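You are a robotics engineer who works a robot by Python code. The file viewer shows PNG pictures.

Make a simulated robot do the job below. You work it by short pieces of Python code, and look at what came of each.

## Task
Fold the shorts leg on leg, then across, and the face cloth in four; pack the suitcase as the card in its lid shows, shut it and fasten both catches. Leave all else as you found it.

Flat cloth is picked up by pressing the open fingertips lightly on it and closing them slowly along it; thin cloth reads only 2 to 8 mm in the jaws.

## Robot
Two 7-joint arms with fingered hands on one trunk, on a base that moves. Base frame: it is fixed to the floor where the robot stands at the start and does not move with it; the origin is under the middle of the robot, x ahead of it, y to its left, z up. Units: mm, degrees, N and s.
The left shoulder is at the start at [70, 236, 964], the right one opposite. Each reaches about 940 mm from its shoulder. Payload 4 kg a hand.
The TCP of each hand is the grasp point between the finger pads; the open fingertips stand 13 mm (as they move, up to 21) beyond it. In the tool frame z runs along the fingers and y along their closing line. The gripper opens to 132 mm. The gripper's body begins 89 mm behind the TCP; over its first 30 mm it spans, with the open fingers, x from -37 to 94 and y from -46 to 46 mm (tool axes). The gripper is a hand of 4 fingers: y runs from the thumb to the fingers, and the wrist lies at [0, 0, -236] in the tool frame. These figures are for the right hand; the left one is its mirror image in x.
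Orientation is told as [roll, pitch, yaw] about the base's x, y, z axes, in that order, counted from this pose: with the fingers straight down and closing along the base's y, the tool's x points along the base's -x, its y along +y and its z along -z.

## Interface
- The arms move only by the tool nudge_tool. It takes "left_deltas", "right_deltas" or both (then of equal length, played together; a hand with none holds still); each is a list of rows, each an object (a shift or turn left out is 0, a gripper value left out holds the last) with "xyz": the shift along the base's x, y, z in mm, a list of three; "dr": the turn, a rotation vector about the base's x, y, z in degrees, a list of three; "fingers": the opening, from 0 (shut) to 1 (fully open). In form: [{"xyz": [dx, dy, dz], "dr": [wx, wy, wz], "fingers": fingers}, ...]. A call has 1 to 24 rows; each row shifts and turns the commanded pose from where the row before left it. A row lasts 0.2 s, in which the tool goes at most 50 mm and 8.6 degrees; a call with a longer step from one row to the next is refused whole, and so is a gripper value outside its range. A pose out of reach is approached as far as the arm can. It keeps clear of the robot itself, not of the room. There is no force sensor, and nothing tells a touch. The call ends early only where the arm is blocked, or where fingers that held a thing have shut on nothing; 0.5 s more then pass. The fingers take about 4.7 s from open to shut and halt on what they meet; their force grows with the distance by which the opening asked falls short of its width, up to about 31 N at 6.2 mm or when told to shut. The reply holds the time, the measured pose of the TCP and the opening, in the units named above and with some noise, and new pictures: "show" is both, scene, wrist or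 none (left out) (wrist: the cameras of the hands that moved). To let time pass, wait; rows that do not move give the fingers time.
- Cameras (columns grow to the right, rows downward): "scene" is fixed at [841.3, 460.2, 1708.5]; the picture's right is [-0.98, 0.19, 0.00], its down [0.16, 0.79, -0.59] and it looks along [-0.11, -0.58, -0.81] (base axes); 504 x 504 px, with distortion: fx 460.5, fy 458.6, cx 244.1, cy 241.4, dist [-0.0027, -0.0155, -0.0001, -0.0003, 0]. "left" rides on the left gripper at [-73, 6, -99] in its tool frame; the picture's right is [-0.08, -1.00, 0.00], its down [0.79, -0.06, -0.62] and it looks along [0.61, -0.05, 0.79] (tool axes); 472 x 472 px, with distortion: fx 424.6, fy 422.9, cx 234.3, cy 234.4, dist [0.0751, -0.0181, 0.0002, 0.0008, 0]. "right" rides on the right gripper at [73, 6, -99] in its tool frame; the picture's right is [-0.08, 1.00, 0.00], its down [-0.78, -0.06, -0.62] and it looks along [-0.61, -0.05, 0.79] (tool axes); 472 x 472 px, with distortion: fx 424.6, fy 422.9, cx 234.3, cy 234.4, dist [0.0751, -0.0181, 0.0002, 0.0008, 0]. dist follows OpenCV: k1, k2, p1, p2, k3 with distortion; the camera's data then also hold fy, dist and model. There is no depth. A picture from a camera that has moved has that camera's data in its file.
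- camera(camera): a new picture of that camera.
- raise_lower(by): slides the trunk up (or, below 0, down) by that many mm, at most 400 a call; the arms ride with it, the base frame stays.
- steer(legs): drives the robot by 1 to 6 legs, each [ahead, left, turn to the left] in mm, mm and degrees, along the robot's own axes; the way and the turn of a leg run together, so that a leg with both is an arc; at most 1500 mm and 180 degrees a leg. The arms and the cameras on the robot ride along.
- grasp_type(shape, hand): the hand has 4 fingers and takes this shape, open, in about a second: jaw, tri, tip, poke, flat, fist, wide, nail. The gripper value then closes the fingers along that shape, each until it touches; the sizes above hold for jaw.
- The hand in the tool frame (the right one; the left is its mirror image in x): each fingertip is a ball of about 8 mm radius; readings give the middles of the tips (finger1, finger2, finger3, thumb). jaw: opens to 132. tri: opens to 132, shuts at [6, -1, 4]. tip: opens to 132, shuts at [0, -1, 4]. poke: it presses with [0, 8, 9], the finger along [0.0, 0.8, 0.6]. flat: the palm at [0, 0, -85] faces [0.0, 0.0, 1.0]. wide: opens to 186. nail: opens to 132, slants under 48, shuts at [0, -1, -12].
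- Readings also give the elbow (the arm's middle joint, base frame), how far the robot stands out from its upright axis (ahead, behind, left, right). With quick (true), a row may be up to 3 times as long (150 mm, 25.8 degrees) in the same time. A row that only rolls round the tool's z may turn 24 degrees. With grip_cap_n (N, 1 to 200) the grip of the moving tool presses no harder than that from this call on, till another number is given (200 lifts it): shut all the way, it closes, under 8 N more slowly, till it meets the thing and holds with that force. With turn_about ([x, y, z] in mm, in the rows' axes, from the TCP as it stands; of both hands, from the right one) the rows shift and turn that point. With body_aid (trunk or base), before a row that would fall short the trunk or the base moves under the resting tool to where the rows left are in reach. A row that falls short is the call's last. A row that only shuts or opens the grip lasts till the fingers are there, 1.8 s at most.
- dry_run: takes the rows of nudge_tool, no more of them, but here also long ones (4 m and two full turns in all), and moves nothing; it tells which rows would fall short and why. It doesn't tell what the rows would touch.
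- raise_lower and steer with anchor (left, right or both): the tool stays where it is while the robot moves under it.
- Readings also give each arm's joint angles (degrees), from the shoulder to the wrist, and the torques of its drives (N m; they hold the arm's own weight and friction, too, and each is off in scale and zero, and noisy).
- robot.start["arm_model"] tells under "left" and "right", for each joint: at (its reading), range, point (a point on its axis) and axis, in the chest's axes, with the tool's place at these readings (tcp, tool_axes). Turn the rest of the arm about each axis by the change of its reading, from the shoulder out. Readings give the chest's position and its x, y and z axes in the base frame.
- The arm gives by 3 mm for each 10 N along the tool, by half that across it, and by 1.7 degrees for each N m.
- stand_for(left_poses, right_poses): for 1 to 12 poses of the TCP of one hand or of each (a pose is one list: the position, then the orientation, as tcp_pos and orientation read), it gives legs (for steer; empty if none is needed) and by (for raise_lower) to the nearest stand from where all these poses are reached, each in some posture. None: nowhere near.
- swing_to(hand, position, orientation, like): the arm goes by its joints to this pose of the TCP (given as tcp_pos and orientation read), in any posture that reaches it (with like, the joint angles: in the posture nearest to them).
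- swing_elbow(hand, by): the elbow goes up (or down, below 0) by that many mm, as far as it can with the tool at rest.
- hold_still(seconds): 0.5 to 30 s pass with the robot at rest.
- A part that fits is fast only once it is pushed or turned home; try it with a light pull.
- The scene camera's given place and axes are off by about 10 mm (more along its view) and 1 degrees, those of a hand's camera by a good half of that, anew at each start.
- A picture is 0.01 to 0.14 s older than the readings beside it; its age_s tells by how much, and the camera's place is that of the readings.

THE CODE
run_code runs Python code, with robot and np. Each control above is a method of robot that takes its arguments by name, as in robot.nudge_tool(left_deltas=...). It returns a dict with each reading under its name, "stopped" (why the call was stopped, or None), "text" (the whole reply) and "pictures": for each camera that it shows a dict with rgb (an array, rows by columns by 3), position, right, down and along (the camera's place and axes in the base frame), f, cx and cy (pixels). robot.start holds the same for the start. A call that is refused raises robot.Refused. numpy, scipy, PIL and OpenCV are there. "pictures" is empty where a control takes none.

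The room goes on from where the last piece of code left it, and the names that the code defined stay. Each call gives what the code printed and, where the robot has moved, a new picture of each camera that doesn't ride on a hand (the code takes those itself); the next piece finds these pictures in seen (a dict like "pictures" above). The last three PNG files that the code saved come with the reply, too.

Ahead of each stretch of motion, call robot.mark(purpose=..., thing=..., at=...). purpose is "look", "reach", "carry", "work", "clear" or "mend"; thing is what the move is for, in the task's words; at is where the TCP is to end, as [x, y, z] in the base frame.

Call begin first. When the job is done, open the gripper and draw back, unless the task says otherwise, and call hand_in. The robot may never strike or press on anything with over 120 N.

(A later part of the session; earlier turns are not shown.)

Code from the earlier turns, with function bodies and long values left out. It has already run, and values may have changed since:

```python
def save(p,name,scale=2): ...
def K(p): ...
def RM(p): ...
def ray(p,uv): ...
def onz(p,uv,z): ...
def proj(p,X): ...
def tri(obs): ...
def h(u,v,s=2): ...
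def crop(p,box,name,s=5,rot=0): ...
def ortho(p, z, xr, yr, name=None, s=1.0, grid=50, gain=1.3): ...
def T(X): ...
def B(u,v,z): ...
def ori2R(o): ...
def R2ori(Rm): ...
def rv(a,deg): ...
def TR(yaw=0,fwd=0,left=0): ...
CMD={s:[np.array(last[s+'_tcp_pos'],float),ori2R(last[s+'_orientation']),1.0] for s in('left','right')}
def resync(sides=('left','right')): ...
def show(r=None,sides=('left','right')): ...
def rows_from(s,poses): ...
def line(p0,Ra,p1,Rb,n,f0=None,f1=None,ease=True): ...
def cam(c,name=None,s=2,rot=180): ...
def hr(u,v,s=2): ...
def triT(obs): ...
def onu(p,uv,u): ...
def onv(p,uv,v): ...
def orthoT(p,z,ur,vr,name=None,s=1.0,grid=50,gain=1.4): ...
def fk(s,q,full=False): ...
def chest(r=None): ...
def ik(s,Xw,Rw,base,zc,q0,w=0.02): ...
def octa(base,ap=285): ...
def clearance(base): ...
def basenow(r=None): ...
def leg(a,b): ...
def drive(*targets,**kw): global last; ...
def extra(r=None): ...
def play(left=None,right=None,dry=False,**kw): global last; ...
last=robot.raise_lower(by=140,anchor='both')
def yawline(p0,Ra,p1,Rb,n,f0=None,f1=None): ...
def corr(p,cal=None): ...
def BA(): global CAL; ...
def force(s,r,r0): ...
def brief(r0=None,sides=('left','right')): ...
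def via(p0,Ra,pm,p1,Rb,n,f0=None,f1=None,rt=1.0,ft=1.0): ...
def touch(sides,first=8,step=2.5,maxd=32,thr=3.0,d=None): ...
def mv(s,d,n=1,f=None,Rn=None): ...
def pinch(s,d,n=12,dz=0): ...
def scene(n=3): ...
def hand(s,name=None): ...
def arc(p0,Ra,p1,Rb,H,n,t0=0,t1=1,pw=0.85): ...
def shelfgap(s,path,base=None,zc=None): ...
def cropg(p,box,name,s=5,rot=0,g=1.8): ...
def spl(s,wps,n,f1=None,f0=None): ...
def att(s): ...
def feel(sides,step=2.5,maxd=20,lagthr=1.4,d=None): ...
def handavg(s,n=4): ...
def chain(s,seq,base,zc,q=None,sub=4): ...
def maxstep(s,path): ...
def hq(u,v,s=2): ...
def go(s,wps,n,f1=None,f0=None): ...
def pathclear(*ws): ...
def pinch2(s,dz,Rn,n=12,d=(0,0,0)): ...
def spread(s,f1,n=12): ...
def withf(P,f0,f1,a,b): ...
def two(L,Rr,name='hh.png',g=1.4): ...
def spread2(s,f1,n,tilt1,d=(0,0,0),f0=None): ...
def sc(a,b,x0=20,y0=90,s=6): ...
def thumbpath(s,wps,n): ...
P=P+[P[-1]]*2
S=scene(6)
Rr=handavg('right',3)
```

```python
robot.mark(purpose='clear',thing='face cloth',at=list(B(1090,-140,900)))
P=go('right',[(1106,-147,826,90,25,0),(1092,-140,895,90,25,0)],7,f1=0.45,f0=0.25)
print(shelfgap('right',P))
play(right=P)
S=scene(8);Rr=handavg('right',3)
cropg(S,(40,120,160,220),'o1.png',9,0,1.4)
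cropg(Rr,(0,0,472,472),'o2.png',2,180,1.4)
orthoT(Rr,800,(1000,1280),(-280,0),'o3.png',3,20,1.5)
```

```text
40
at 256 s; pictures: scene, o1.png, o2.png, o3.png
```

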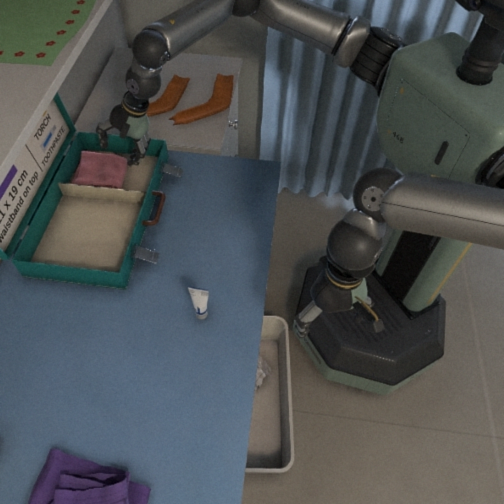

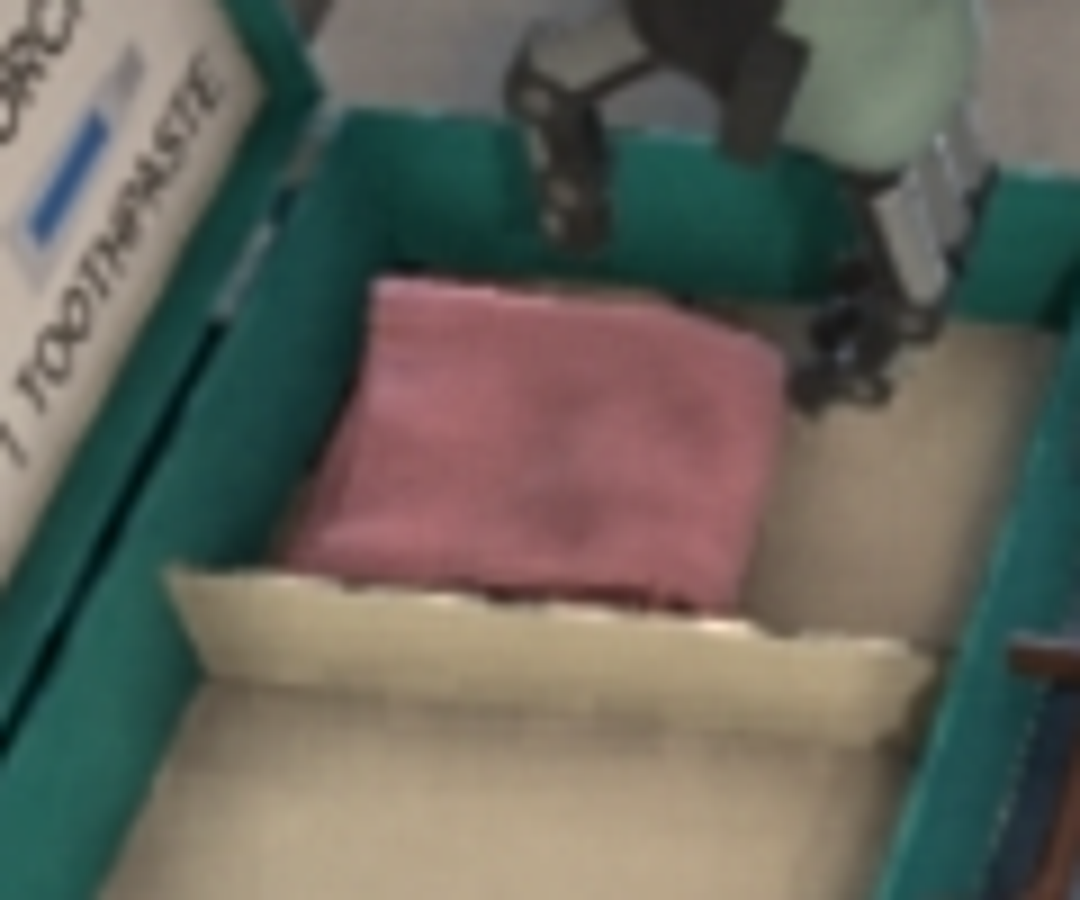

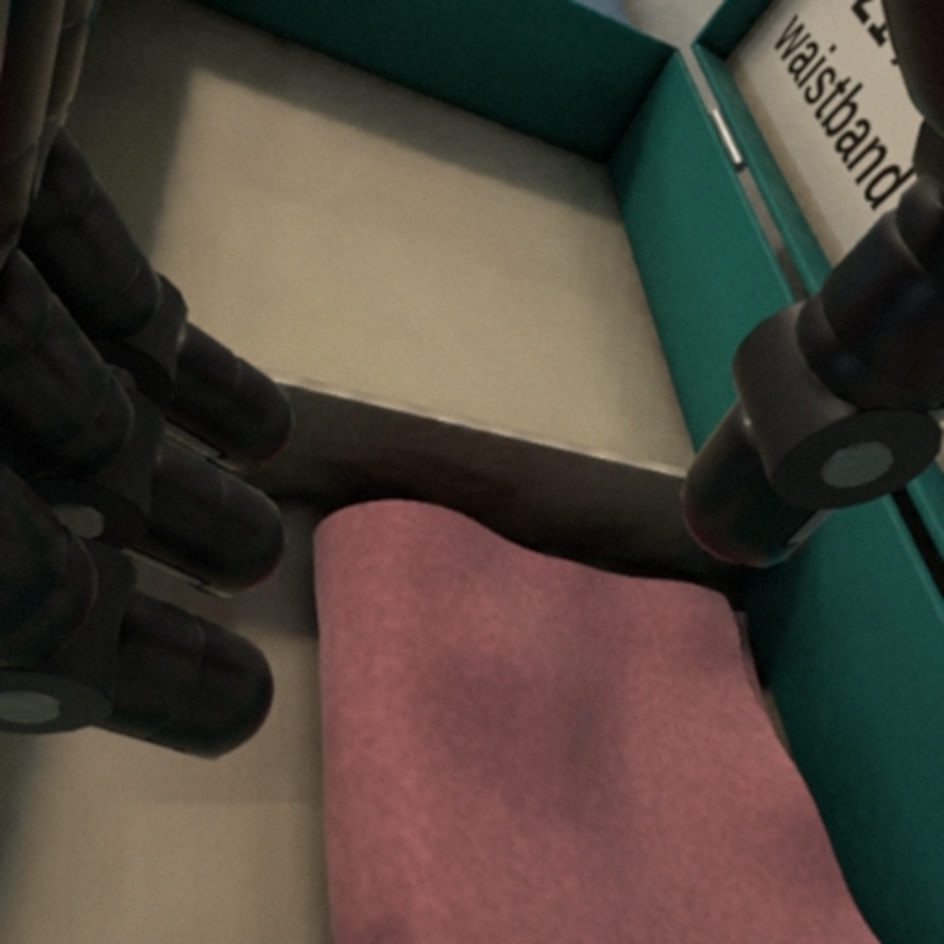

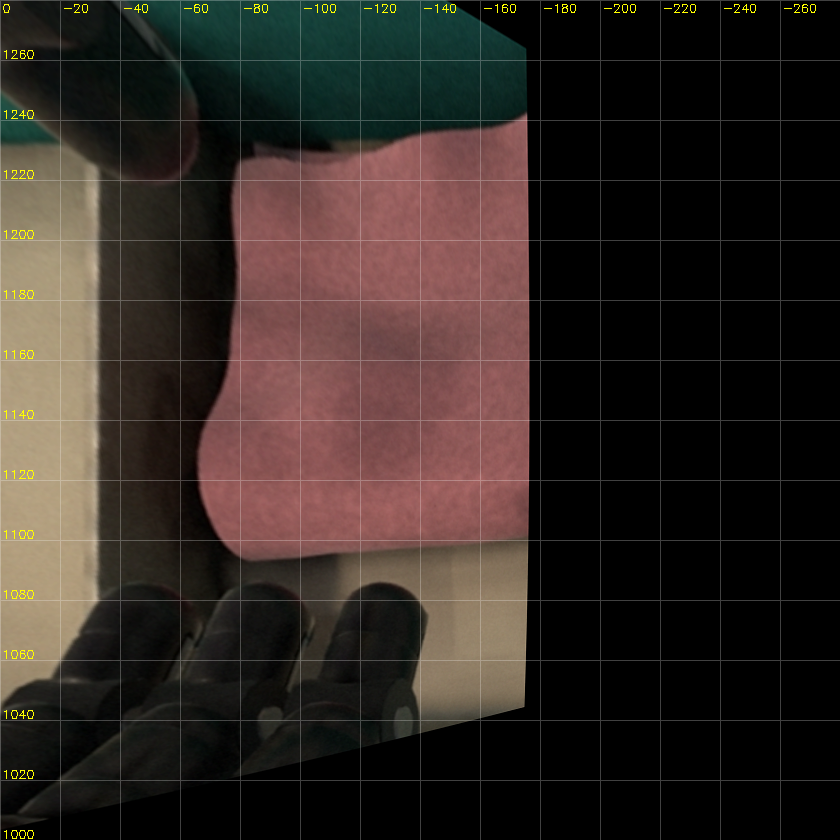

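```python
cam=np.array([73,6,-99.]);rt=np.array([-0.08,1,0]);dn=np.array([-0.78,-0.06,-0.62]);al=np.array([-0.61,-0.05,0.79])
def tool_pt(a,b,x):
    u,v=hr(a,b);d=al+rt*(u-234.3)/424.6+dn*(v-234.4)/422.9;return np.round(cam+d*(x-73)/d[0],1)
print('f=0 DIP',tool_pt(280,693,32),'PIP',tool_pt(15,560,33),'thumb IP',tool_pt(668,480,10),'thumb MP',tool_pt(935,310,11))
print('f=.25 DIP',tool_pt(140,705,32),'thumb IP',tool_pt(775,473,10),'tip',tool_pt(330,700,23))
print('f=.45 DIP',tool_pt(28,707,32),'thumb IP',tool_pt(857,463,10))
cropg(S,(175,270,225,330),'o1.png',16,0,1.3)
for nm,uv in (('crimp far',(188.5,287.5)),('crimp near',(209,291)),('cap',(202,317))): print(nm,[T(onv(S,uv,v)) for v in (235,240,245)])
```

```text
f=0 DIP [32.  24.7 -7.5] PIP [ 33.   40.6 -39.5] thumb IP [ 10.  -23.9 -13.6] thumb MP [ 11.  -46.2 -41.1]
f=.25 DIP [32.  40.4 -7.1] thumb IP [ 10.  -37.8 -13.6] tip [23.  22.3 16.2]
f=.45 DIP [32.  52.1 -8.8] thumb IP [ 10.  -48.2 -14.6]
crimp far [array([833.7, 235. , 885.7]), array([831.8, 240. , 894.5]), array([829.9, 245. , 903.4])]
crimp near [array([791.3, 235. , 881.5]), array([789.9, 240. , 890.4]), array([788.5, 245. , 899.3])]
cap [array([814.6, 235. , 758.4]), array([812.9, 240. , 768.7]), array([811.2, 245. , 778.9])]
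at 256 s; pictures: o1.png
```

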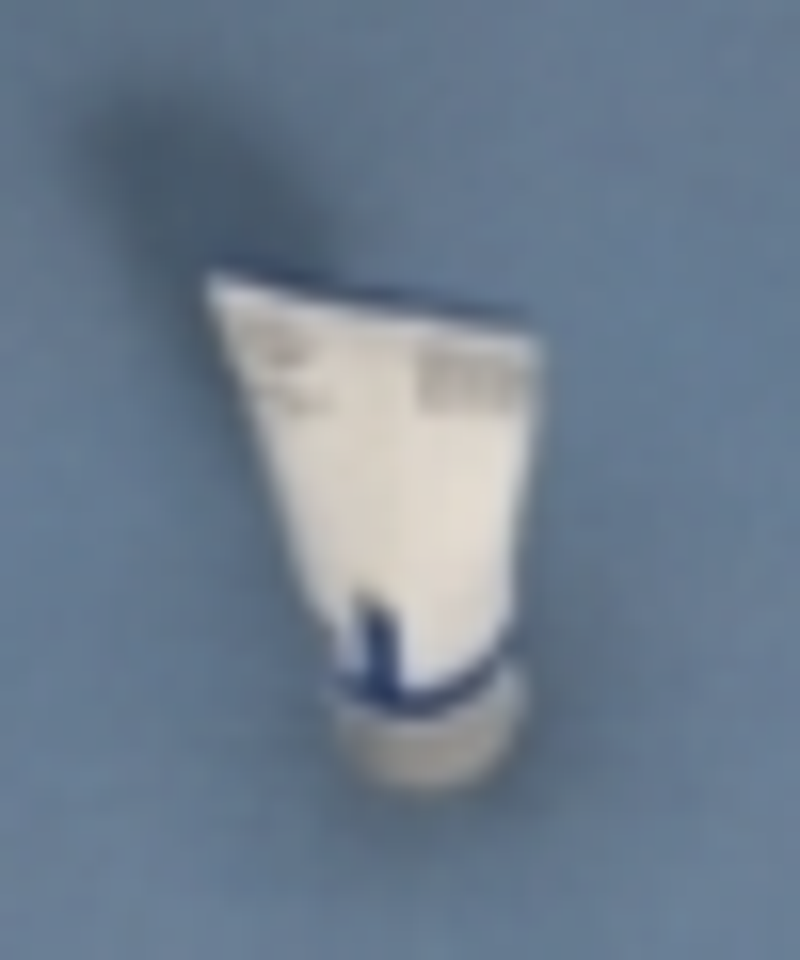

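```python
base=basenow();zc=last['chest position'][2]
seq=[(1030,-90,935,50,22,10),(920,40,940,-20,10,35),(830,140,880,-80,0,70),(813,180,838,-90,0,84),(813,232,836,-90,0,84),(813,232,900,-90,0,80),(950,0,930,-90,5,30),(1066,-147,880,-90,0,-6),(1066,-147,809,-90,0,-6),(1066,-147,809,-90,5,-6)]
chain('right',seq,base,zc)
print(last['right_joint angles'])
```

```text
[1030.  -90.  935.   50.   22.   10.] [ 115.    52.  -106.7   89.2  -77.8   -3.    24.3] 0 [ 798.8 -397.2 1197.3]
   [920.  40. 940. -20.  10.  35.] [101.6  55.8 -89.9 103.3 -62.5   1.1 109.3] 0 [ 805.4 -410.  1149.9]
   [830. 140. 880. -80.   0.  70.] [ 68.1  58.6 -83.4 110.4 -12.6  -1.7 154.9] 0 [ 793.5 -431.9 1031. ]
   [813. 180. 838. -90.   0.  84.] [ 54.   49.9 -83.3 101.4   8.6   4.3 153.2] 0 [ 780.2 -398.7  962.7]
   [813. 232. 836. -90.   0.  84.] [ 55.9  41.7 -83.1  94.2   7.2   3.1 153.6] 0 [ 783.3 -349.8  951.3]
   [813. 232. 900. -90.   0.  80.] [ 63.7  44.9 -80.9 101.5  -3.3  -3.6 160.6] 0 [ 799.2 -356.9  991.3]
   [950.   0. 930. -90.   5.  30.] [ 88.9  54.3 -70.5  91.3 -78.6   3.4 165.4] 0 [ 810.8 -400.3 1111.6]
   [1066. -147.  880.  -90.    0.   -6.] [ 110.5   24.3 -142.3   39.9  -82.    40.7  134.5] 0 [ 797.6 -237.3 1196. ]
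   [1066. -147.  809.  -90.    0.   -6.] [ 104.5   27.3 -137.8   43.3  -75.4   34.5  140.2] 0 [ 807.7 -248.5 1162.9]
   [1066. -147.  809.  -90.    5.   -6.] [ 107.8   32.9 -133.8   55.7  -72.4   23.7  147.2] 0 [ 810.4 -282.7 1177.5]
[115.4, 49.1, -117.3, 80.3, -74.7, -5.4, -24.3]
at 256 s; pictures: none, as the robot has not moved
```

```python
robot.mark(purpose='reach',thing='toothpaste',at=list(B(813,232,836)))
P=go('right',[(1030,-95,935,55,22,8),(920,20,940,-15,12,35),(835,110,885,-75,2,68),(813,160,842,-90,0,84)],24,f1=0.55,f0=0.45)
print(len(P),shelfgap('right',P))
if play(right=P,dry=True): play(right=P)
brief(None,('right',));print(last['right_joint angles'])
S=scene(6);Rr=handavg('right',3);L=handavg('left',3)
two(L,Rr,'hh.png',1.2)
cropg(S,(160,200,280,330),'o1.png',8,0,1.3)
```

```text
34 35
every row is in reach
r T [813.  159.9 841.7] err [ 0.  -0.1 -0.3] gap 72.0 F  tipz [5.4 5.7 5.5 3.9] tipy [ 43.7  43.3  43.9 -45.2]
[63.5, 53.7, -97.2, 105.6, 16.5, 2.8, 157.1]
at 264 s; pictures: scene, hh.png, o1.png
```

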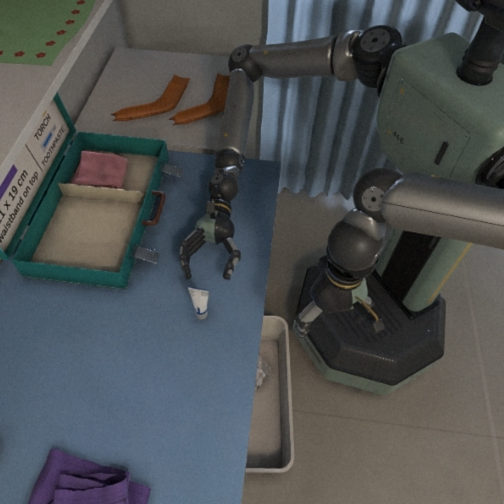

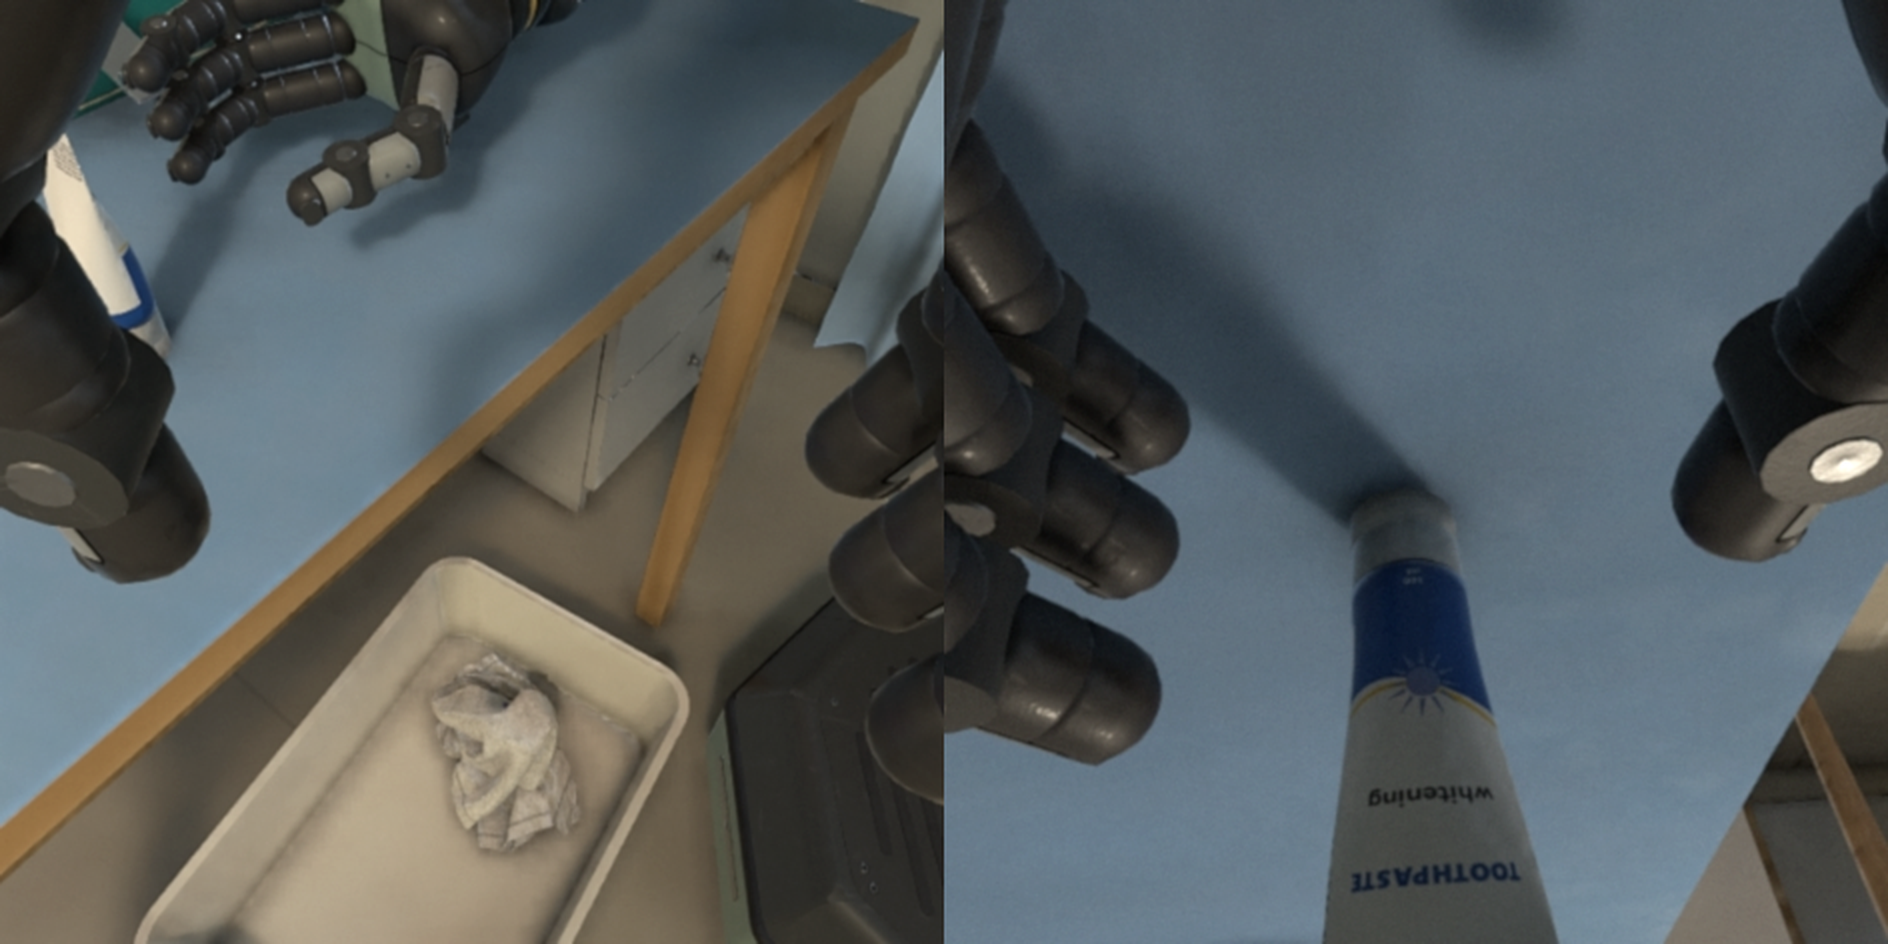

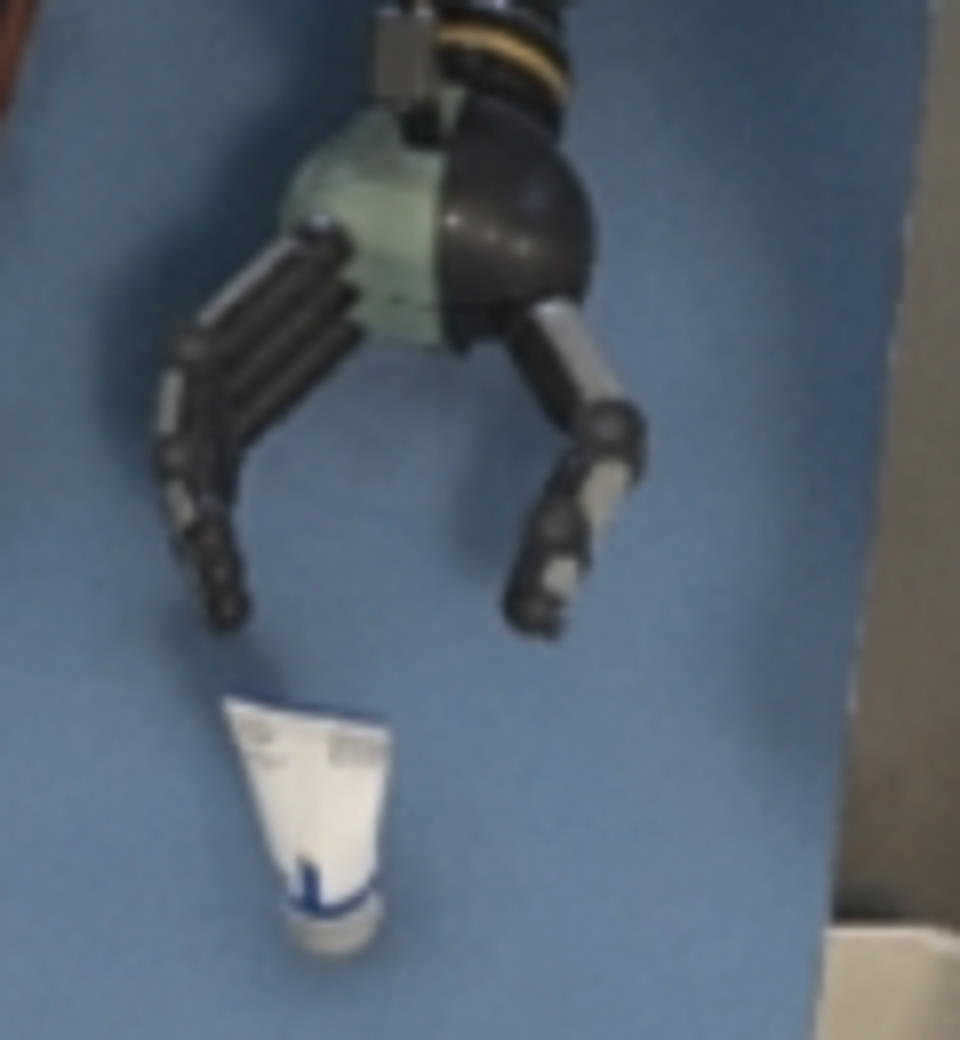

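```python
print('cap near',T(onz(Rr,hr(459,488),783.5)),'sides',T(onz(Rr,hr(408,520),783.5)),T(onz(Rr,hr(513,518),783.5)))
for vv in (236,242):
  for a,b in (((412,580),(520,578)),((408,705),(550,715)),((394,800),(575,800)),((380,940),(612,940))):
    A_,B_=T(onv(Rr,hr(*a),vv)),T(onv(Rr,hr(*b),vv));print(vv,A_,B_,'mid',(A_+B_)/2,'w',round(np.linalg.norm(A_-B_),1))
print(triT([(L,hr(62,135)),(S,sc(388,722,160,200,8))]))
print(triT([(Rr,hr(459,488)),(S,sc(335,915,160,200,8))]))
```

```text
cap near [815.5 220.5 783.5] sides [828.5 230.8 783.5] [802.4 232.9 783.5]
236 [828.2 236.  798.1] [802.4 236.  799.8] mid [815.3 236.  798.9] w 25.8
236 [829.7 236.  830.8] [800.2 236.  835.6] mid [814.9 236.  833.2] w 29.9
236 [832.7 236.  850.7] [797.8 236.  853.6] mid [815.3 236.  852.1] w 35.1
236 [835.2 236.  874.7] [795.3 236.  877.8] mid [815.3 236.  876.2] w 40.0
242 [828.5 242.  793.6] [801.9 242.  795.4] mid [815.2 242.  794.5] w 26.8
242 [830.1 242.  827.4] [799.5 242.  832.5] mid [814.8 242.  830. ] w 31.0
242 [833.3 242.  848.1] [797.  242.  851.1] mid [815.2 242.  849.6] w 36.4
242 [835.8 242.  873. ] [794.5 242.  876.2] mid [815.2 242.  874.6] w 41.5
(array([792.3, 238.9, 891.2]), [0.9, 0.9])
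(array([815.3, 233.8, 771.2]), [0.1, 0.1])
at 264 s; pictures: none, as the robot has not moved
```

```python
P=go('right',[(814.3,231,829,-90,0,84)],7,f1=0.36,f0=0.55)
p,Rm,_=P[-1]
P+=line(p,Rm,p,Rm,6,0.36,0.16,ease=False)+[(p,Rm,0.1)]
play(right=P,grip_cap_n=10)
brief(None,('right',))
Rr=handavg('right',3);L=handavg('left',3)
two(L,Rr,'hh.png',1.2)
```

```text
r T [813.9 231.6 829.1] err [-0.4  0.6  0.1] gap 29.8 F  tipz [5.4 5.  4.5 2.8] tipy [ 23.2  22.1  21.5 -21.2]
at 269 s; pictures: scene, hh.png
```

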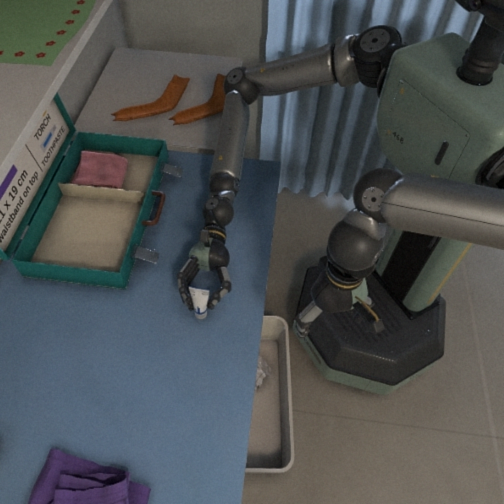

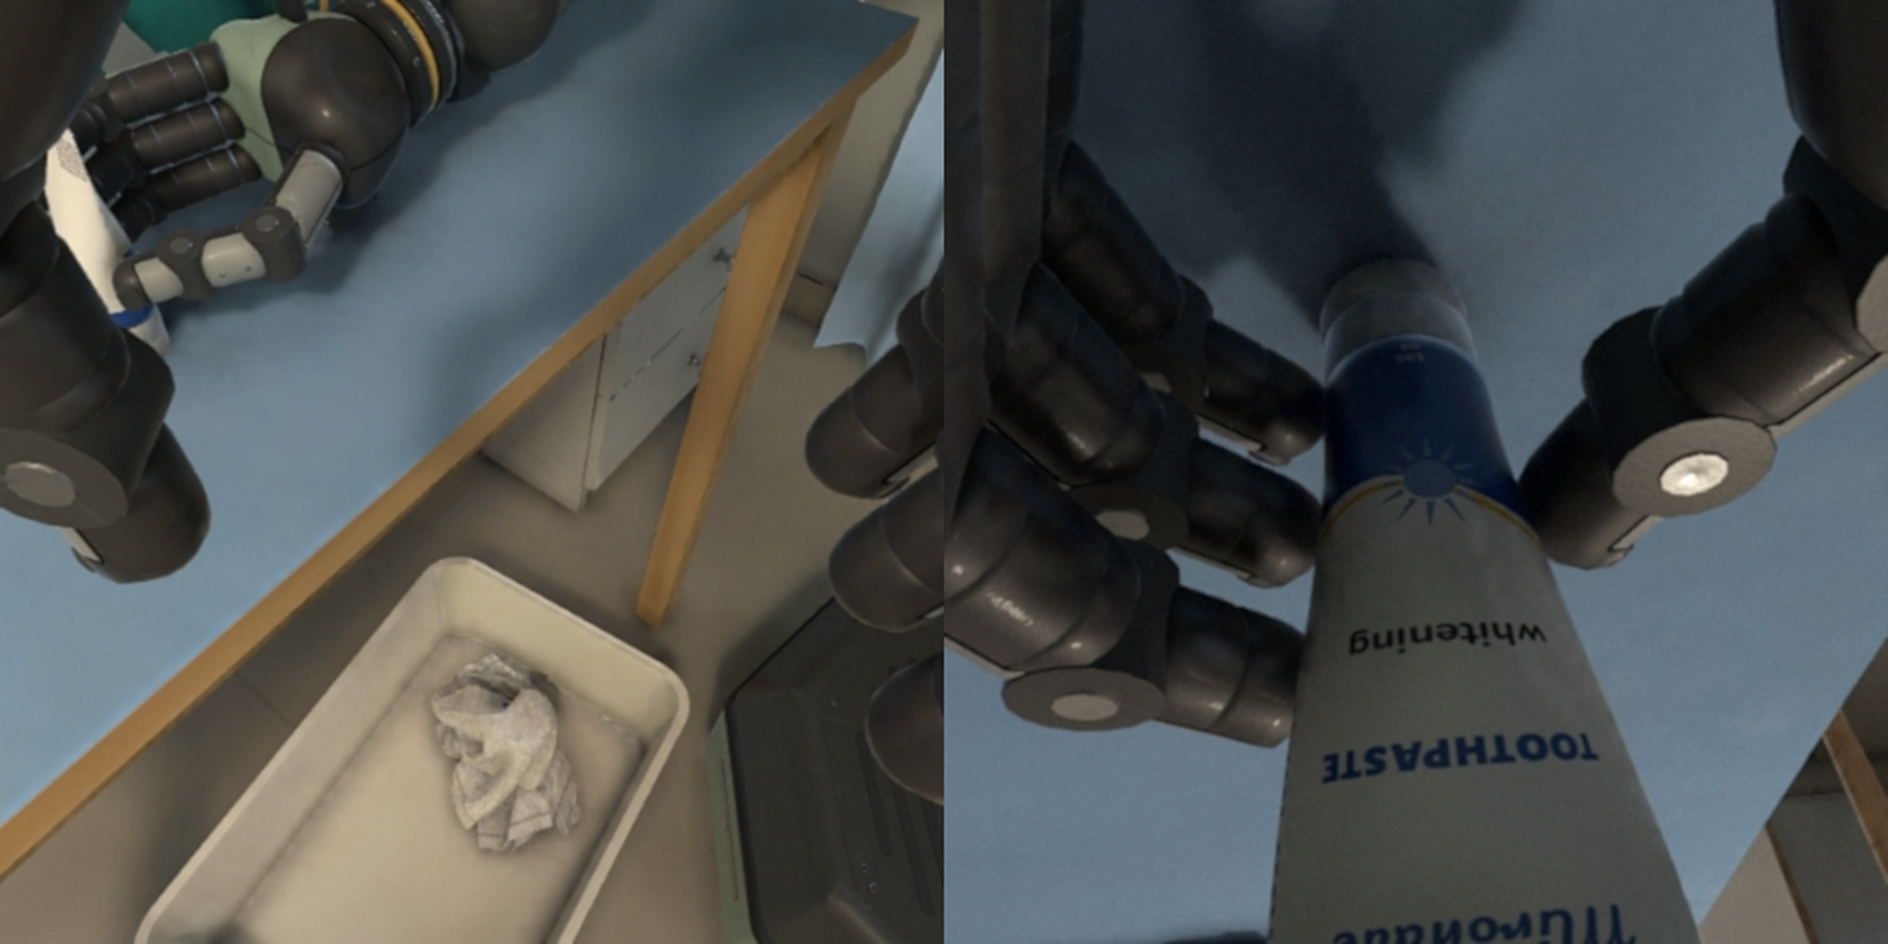

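```python
robot.mark(purpose='carry',thing='toothpaste',at=list(B(1068,-155,809)))
P=go('right',[(818,222,880,-90,0,78),(900,60,925,-90,4,42),(1010,-110,915,-90,3,5),(1068,-155,872,-90,0,-6)],18)
print(len(P),shelfgap('right',P))
if play(right=P,dry=True): play(right=P)
brief(None,('right',));print(last['right_joint angles'])
S=scene(6);Rr=handavg('right',3)
cropg(Rr,(0,0,472,472),'o2.png',2,180,1.3)
cropg(S,(40,100,200,230),'o1.png',7,0,1.3)
```

```text
18 2
every row is in reach
  NOTE: stopped in row 13 (right hand): the held thing left the tool; the commanded pose is now the measured one
STOPPED stopped in row 13 (right hand): the held thing left the tool; the commanded pose is now the measured one in rows from 0
r T [965.9 -52.8 920.4] err [0. 0. 0.] gap 14.4 F  tipz [5.  4.9 5.5 4.2] tipy [ 16.3  16.4  15.8 -17.6]
[103.7, 53.1, -89.3, 87.2, -83.9, 9.9, 163.0]
at 272 s; pictures: scene, o2.png, o1.png
```

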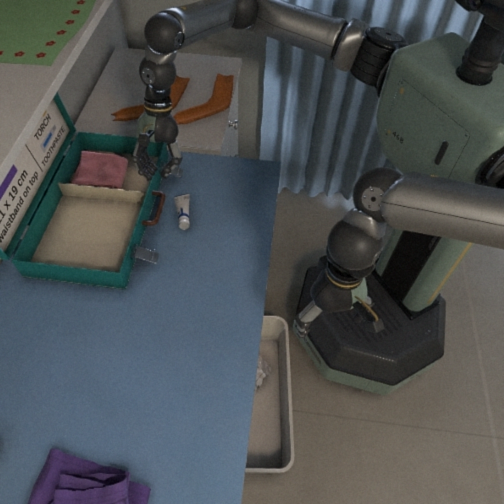

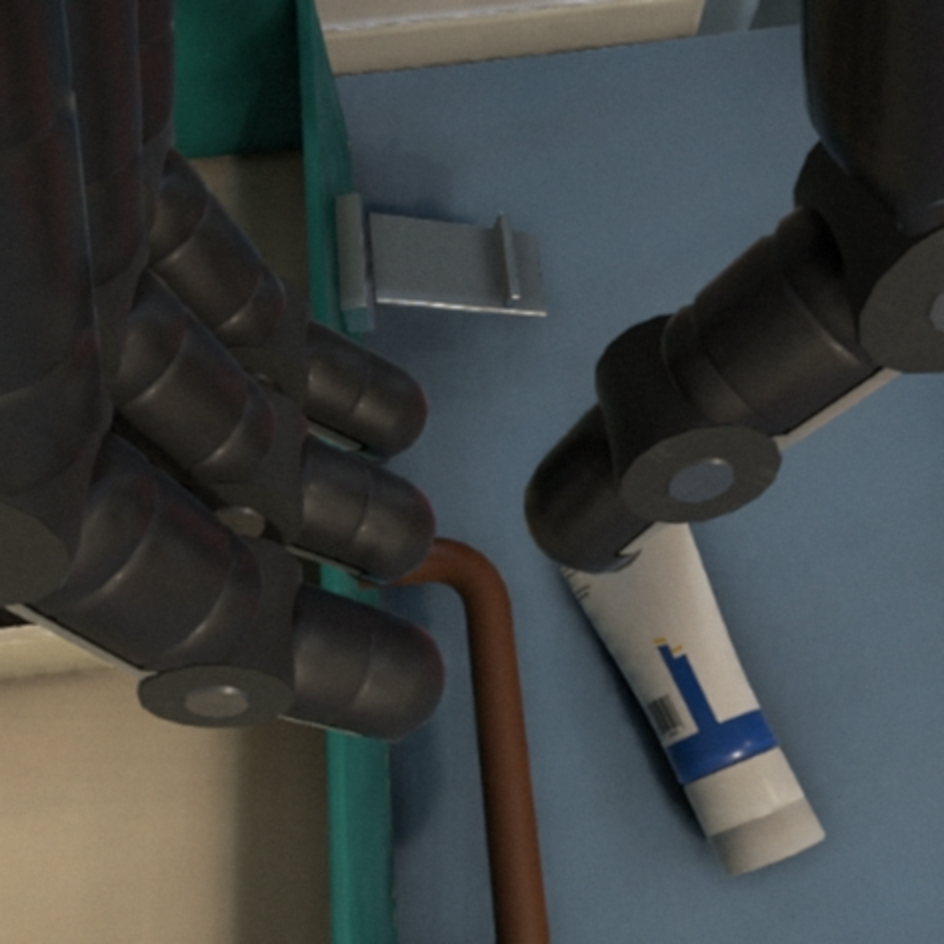

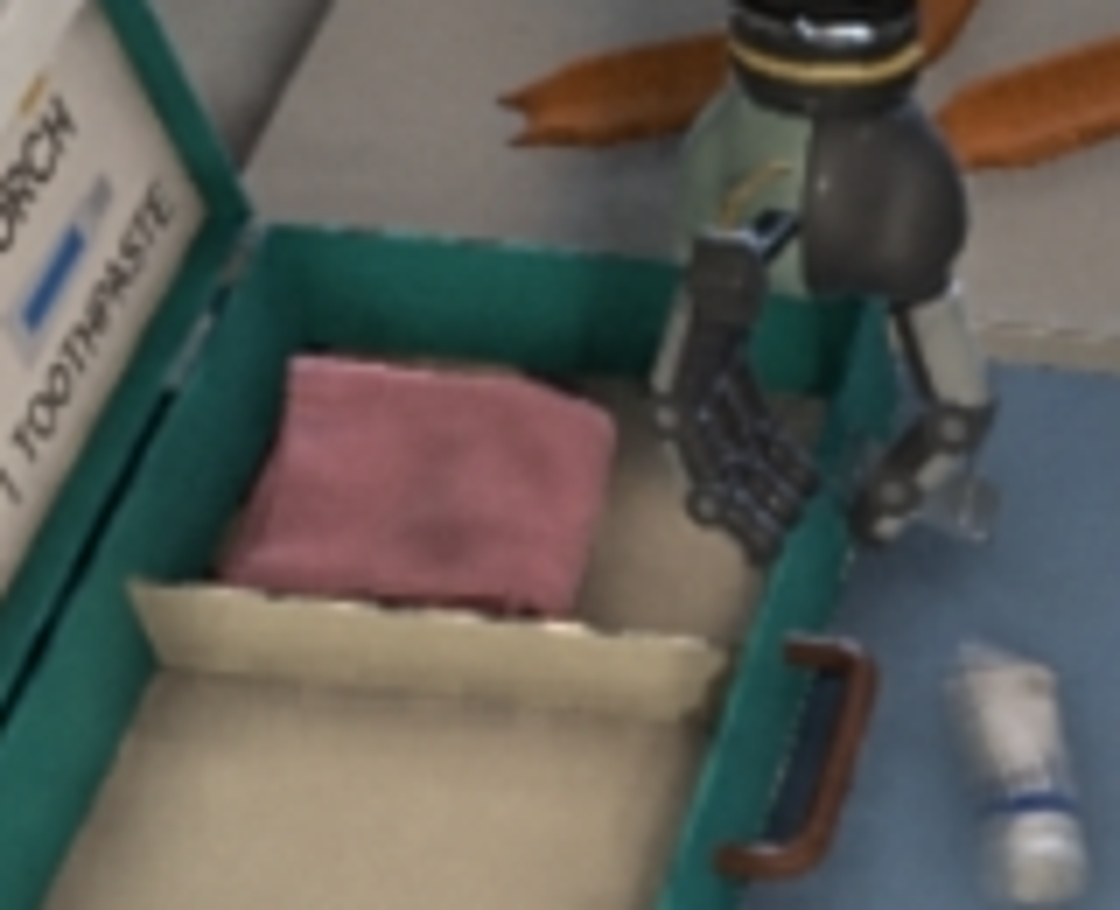

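```python
S=scene(6);Rr=handavg('right',3)
cropg(Rr,(0,0,472,472),'o2.png',2,180,1.3)
orthoT(S,797,(800,1060),(-140,120),'o1.png',3.5,20,1.3)
orthoT(Rr,797,(800,1060),(-140,120),'o3.png',3.5,20,1.3)
```

```text
at 272 s; pictures: o2.png, o1.png, o3.png
```

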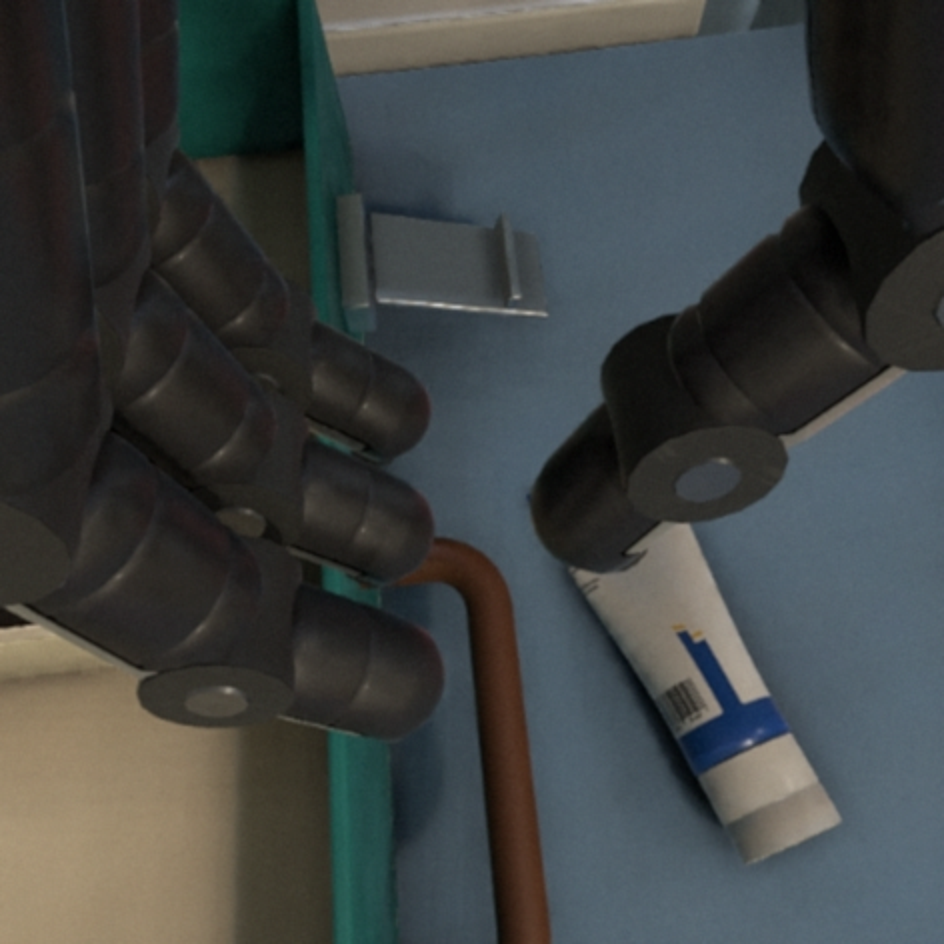

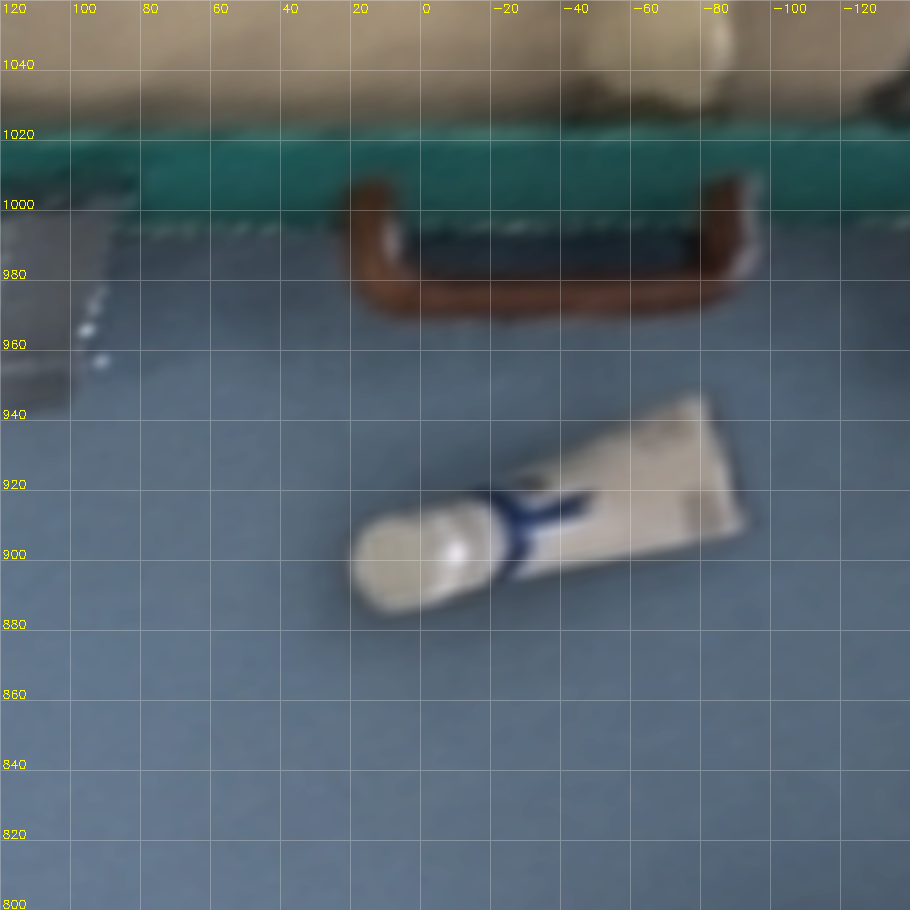

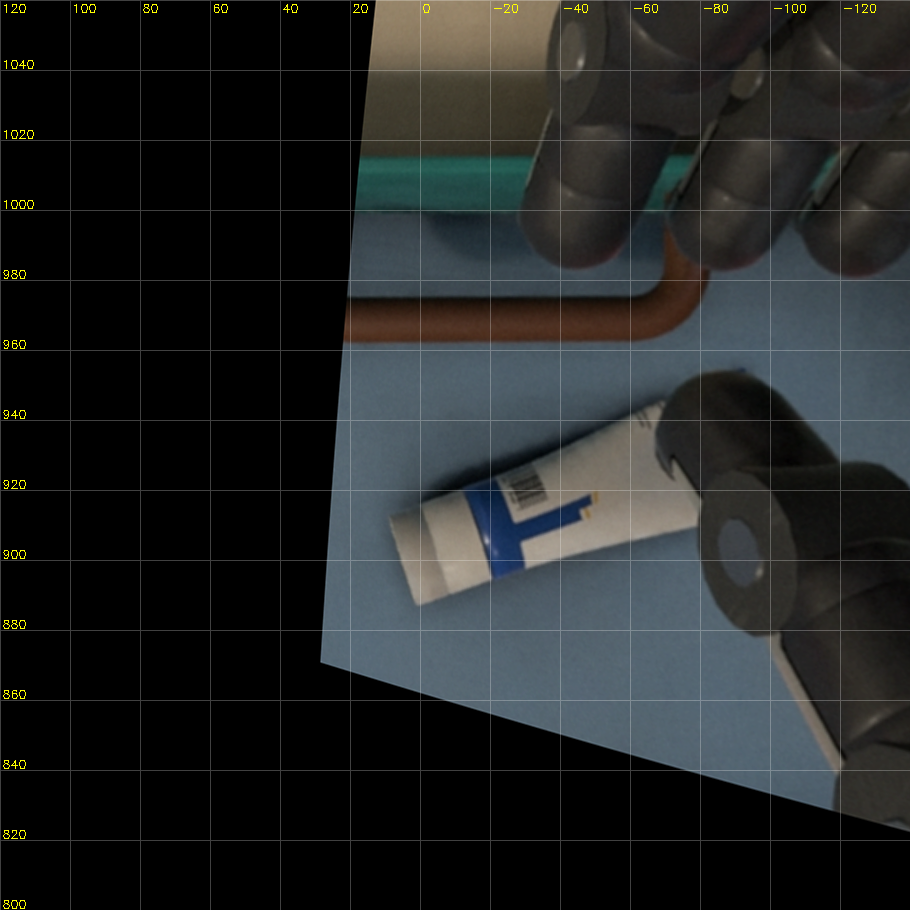

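```python
A=np.array([911.5,-30.2]);nn=np.array([0.953,0.304]);yw=-72.3
def at(k,z): q=A+nn*k;return (q[0],q[1],z,yw,0,0)
robot.mark(purpose='mend',thing='toothpaste',at=list(B(*at(-32,798)[:3])))
P=go('right',[at(-15,880),at(-20,835)],10,f1=0.42,f0=0.11)
print(shelfgap('right',P))
play(right=P)
P=go('right',[at(-20,820),at(-33,812),at(-45,799)],7)
play(right=P)
brief(None,('right',))
Rr=handavg('right',3);cropg(Rr,(0,0,472,472),'o2.png',2,180,1.3)
```

```text
43
r T [868.4 -43.8 798.8] err [-0.2  0.1 -0.2] gap 54.9 F  tipz [5.1 6.4 5.3 2.7] tipy [ 35.9  35.2  36.2 -36.8]
at 276 s; pictures: scene, o2.png
```

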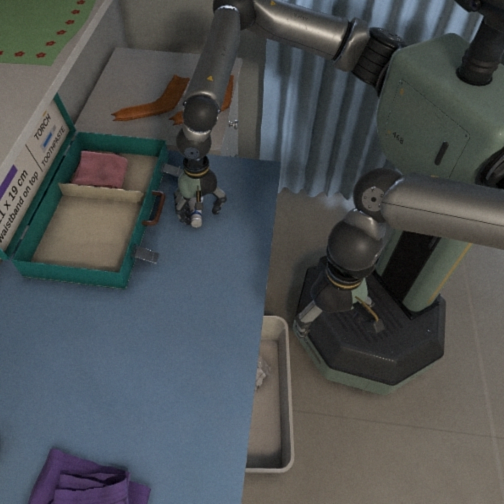

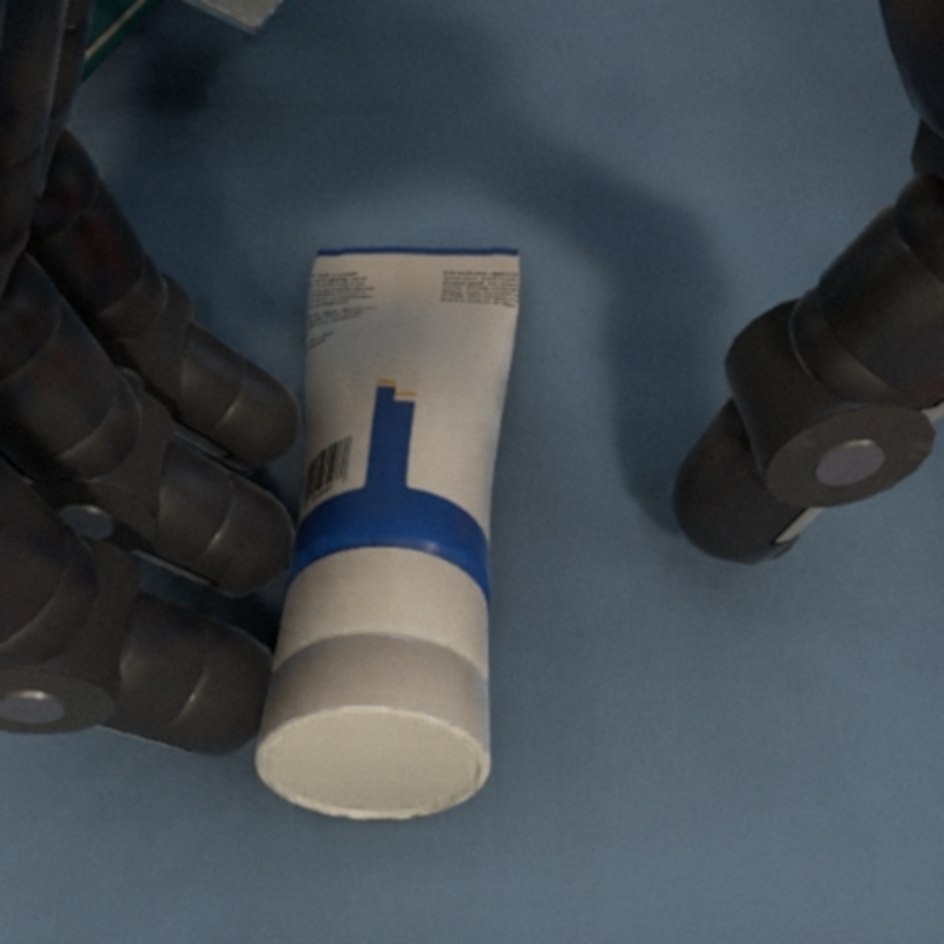

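```python
p,Rm,f=CMD['right'];q=at(-33,797.5)
P=line(p,Rm,B(*q[:3]),TR(yw,2,0),6,f,0.2,ease=False);P+=[(P[-1][0],P[-1][1],0.08)]
play(right=P,grip_cap_n=14)
brief(None,('right',))
play(right=mv('right',(0,0,25),3))
brief(None,('right',))
Rr=handavg('right',3);cropg(Rr,(0,0,472,472),'o2.png',2,180,1.3)
```

```text
r T [879.9 -40.3 797.7] err [-0.1 -0.1  0.2] gap 28.1 F  tipz [4.6 5.2 4.7 3.1] tipy [ 20.6  21.2  20.8 -21.3]
r T [879.8 -40.  822.6] err [-0.2  0.2  0.1] gap 27.9 F  tipz [4.6 5.2 3.5 3.1] tipy [ 20.6  21.2  21.5 -21.3]
at 279 s; pictures: scene, o2.png
```

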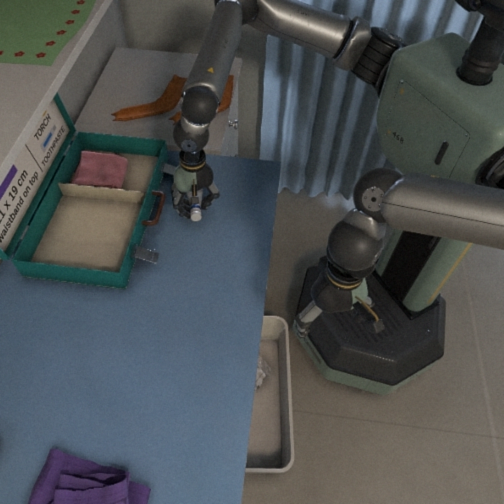

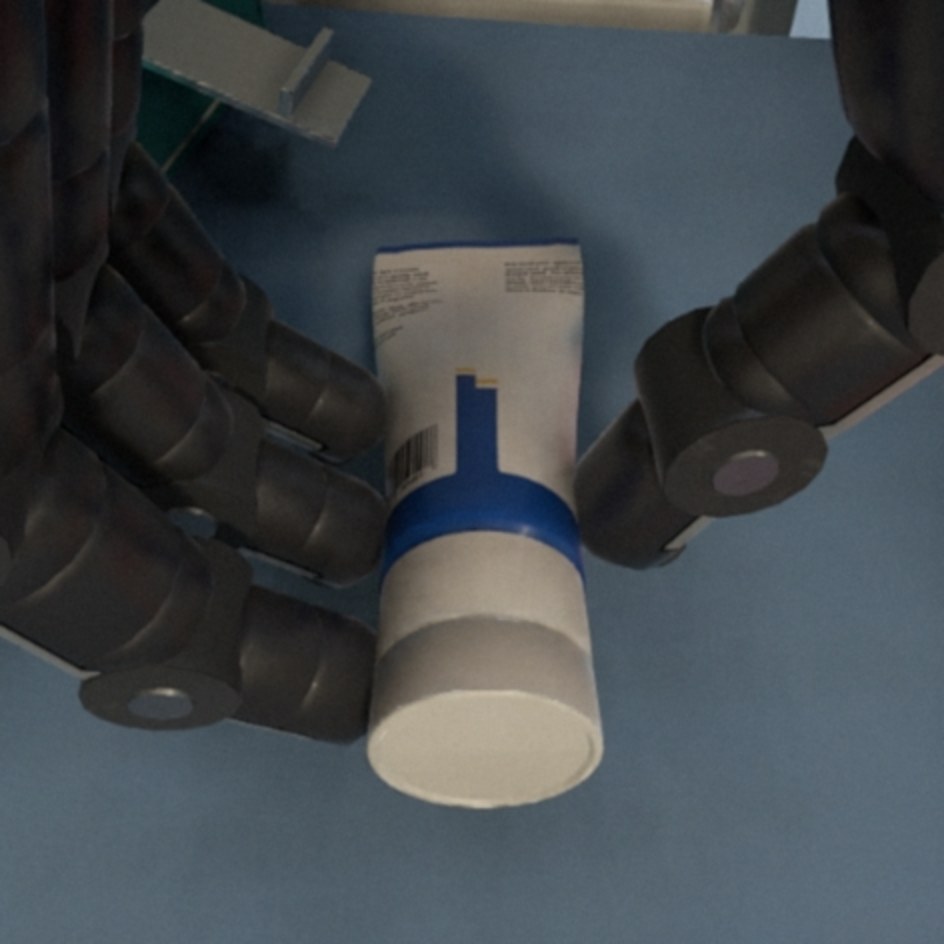

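```python
robot.mark(purpose='carry',thing='toothpaste',at=list(B(1066,-163,804)))
P=go('right',[(895,-60,868,-40,6,0),(965,-120,884,25,10,0),(1040,-158,878,78,6,0),(1067,-163,850,90,0,0)],26)
g=shelfgap('right',P);print(len(P),g,[tuple(int(x) for x in T(p)[[0,2]]) for p,_,_ in P])
if g>5 and play(right=P,dry=True): play(right=P)
brief(None,('right',));print(last['right_joint angles'])
S=scene(6);Rr=handavg('right',3)
cropg(Rr,(0,0,472,472),'o2.png',2,180,1.3)
cropg(S,(40,100,200,230),'o1.png',7,0,1.3)
```

```text
26 38 [(881, 829), (882, 837), (884, 845), (887, 854), (890, 861), (894, 867), (898, 870), (904, 873), (911, 875), (919, 878), (928, 880), (938, 882), (948, 883), (958, 883), (967, 883), (977, 883), (987, 883), (997, 882), (1008, 882), (1017, 881), (1027, 879), (1036, 878), (1045, 875), (1053, 867), (1060, 858), (1066, 850)]
every row is in reach
r T [1067.2 -163.1  850.2] err [ 0.2 -0.1  0.2] gap 28.1 F  tipz [4.3 5.2 5.6 2.7] tipy [ 19.5  21.2  21.4 -21.7]
[115.5, 36.0, -140.3, 57.4, -71.4, 35.4, -35.8]
at 286 s; pictures: scene, o2.png, o1.png
```

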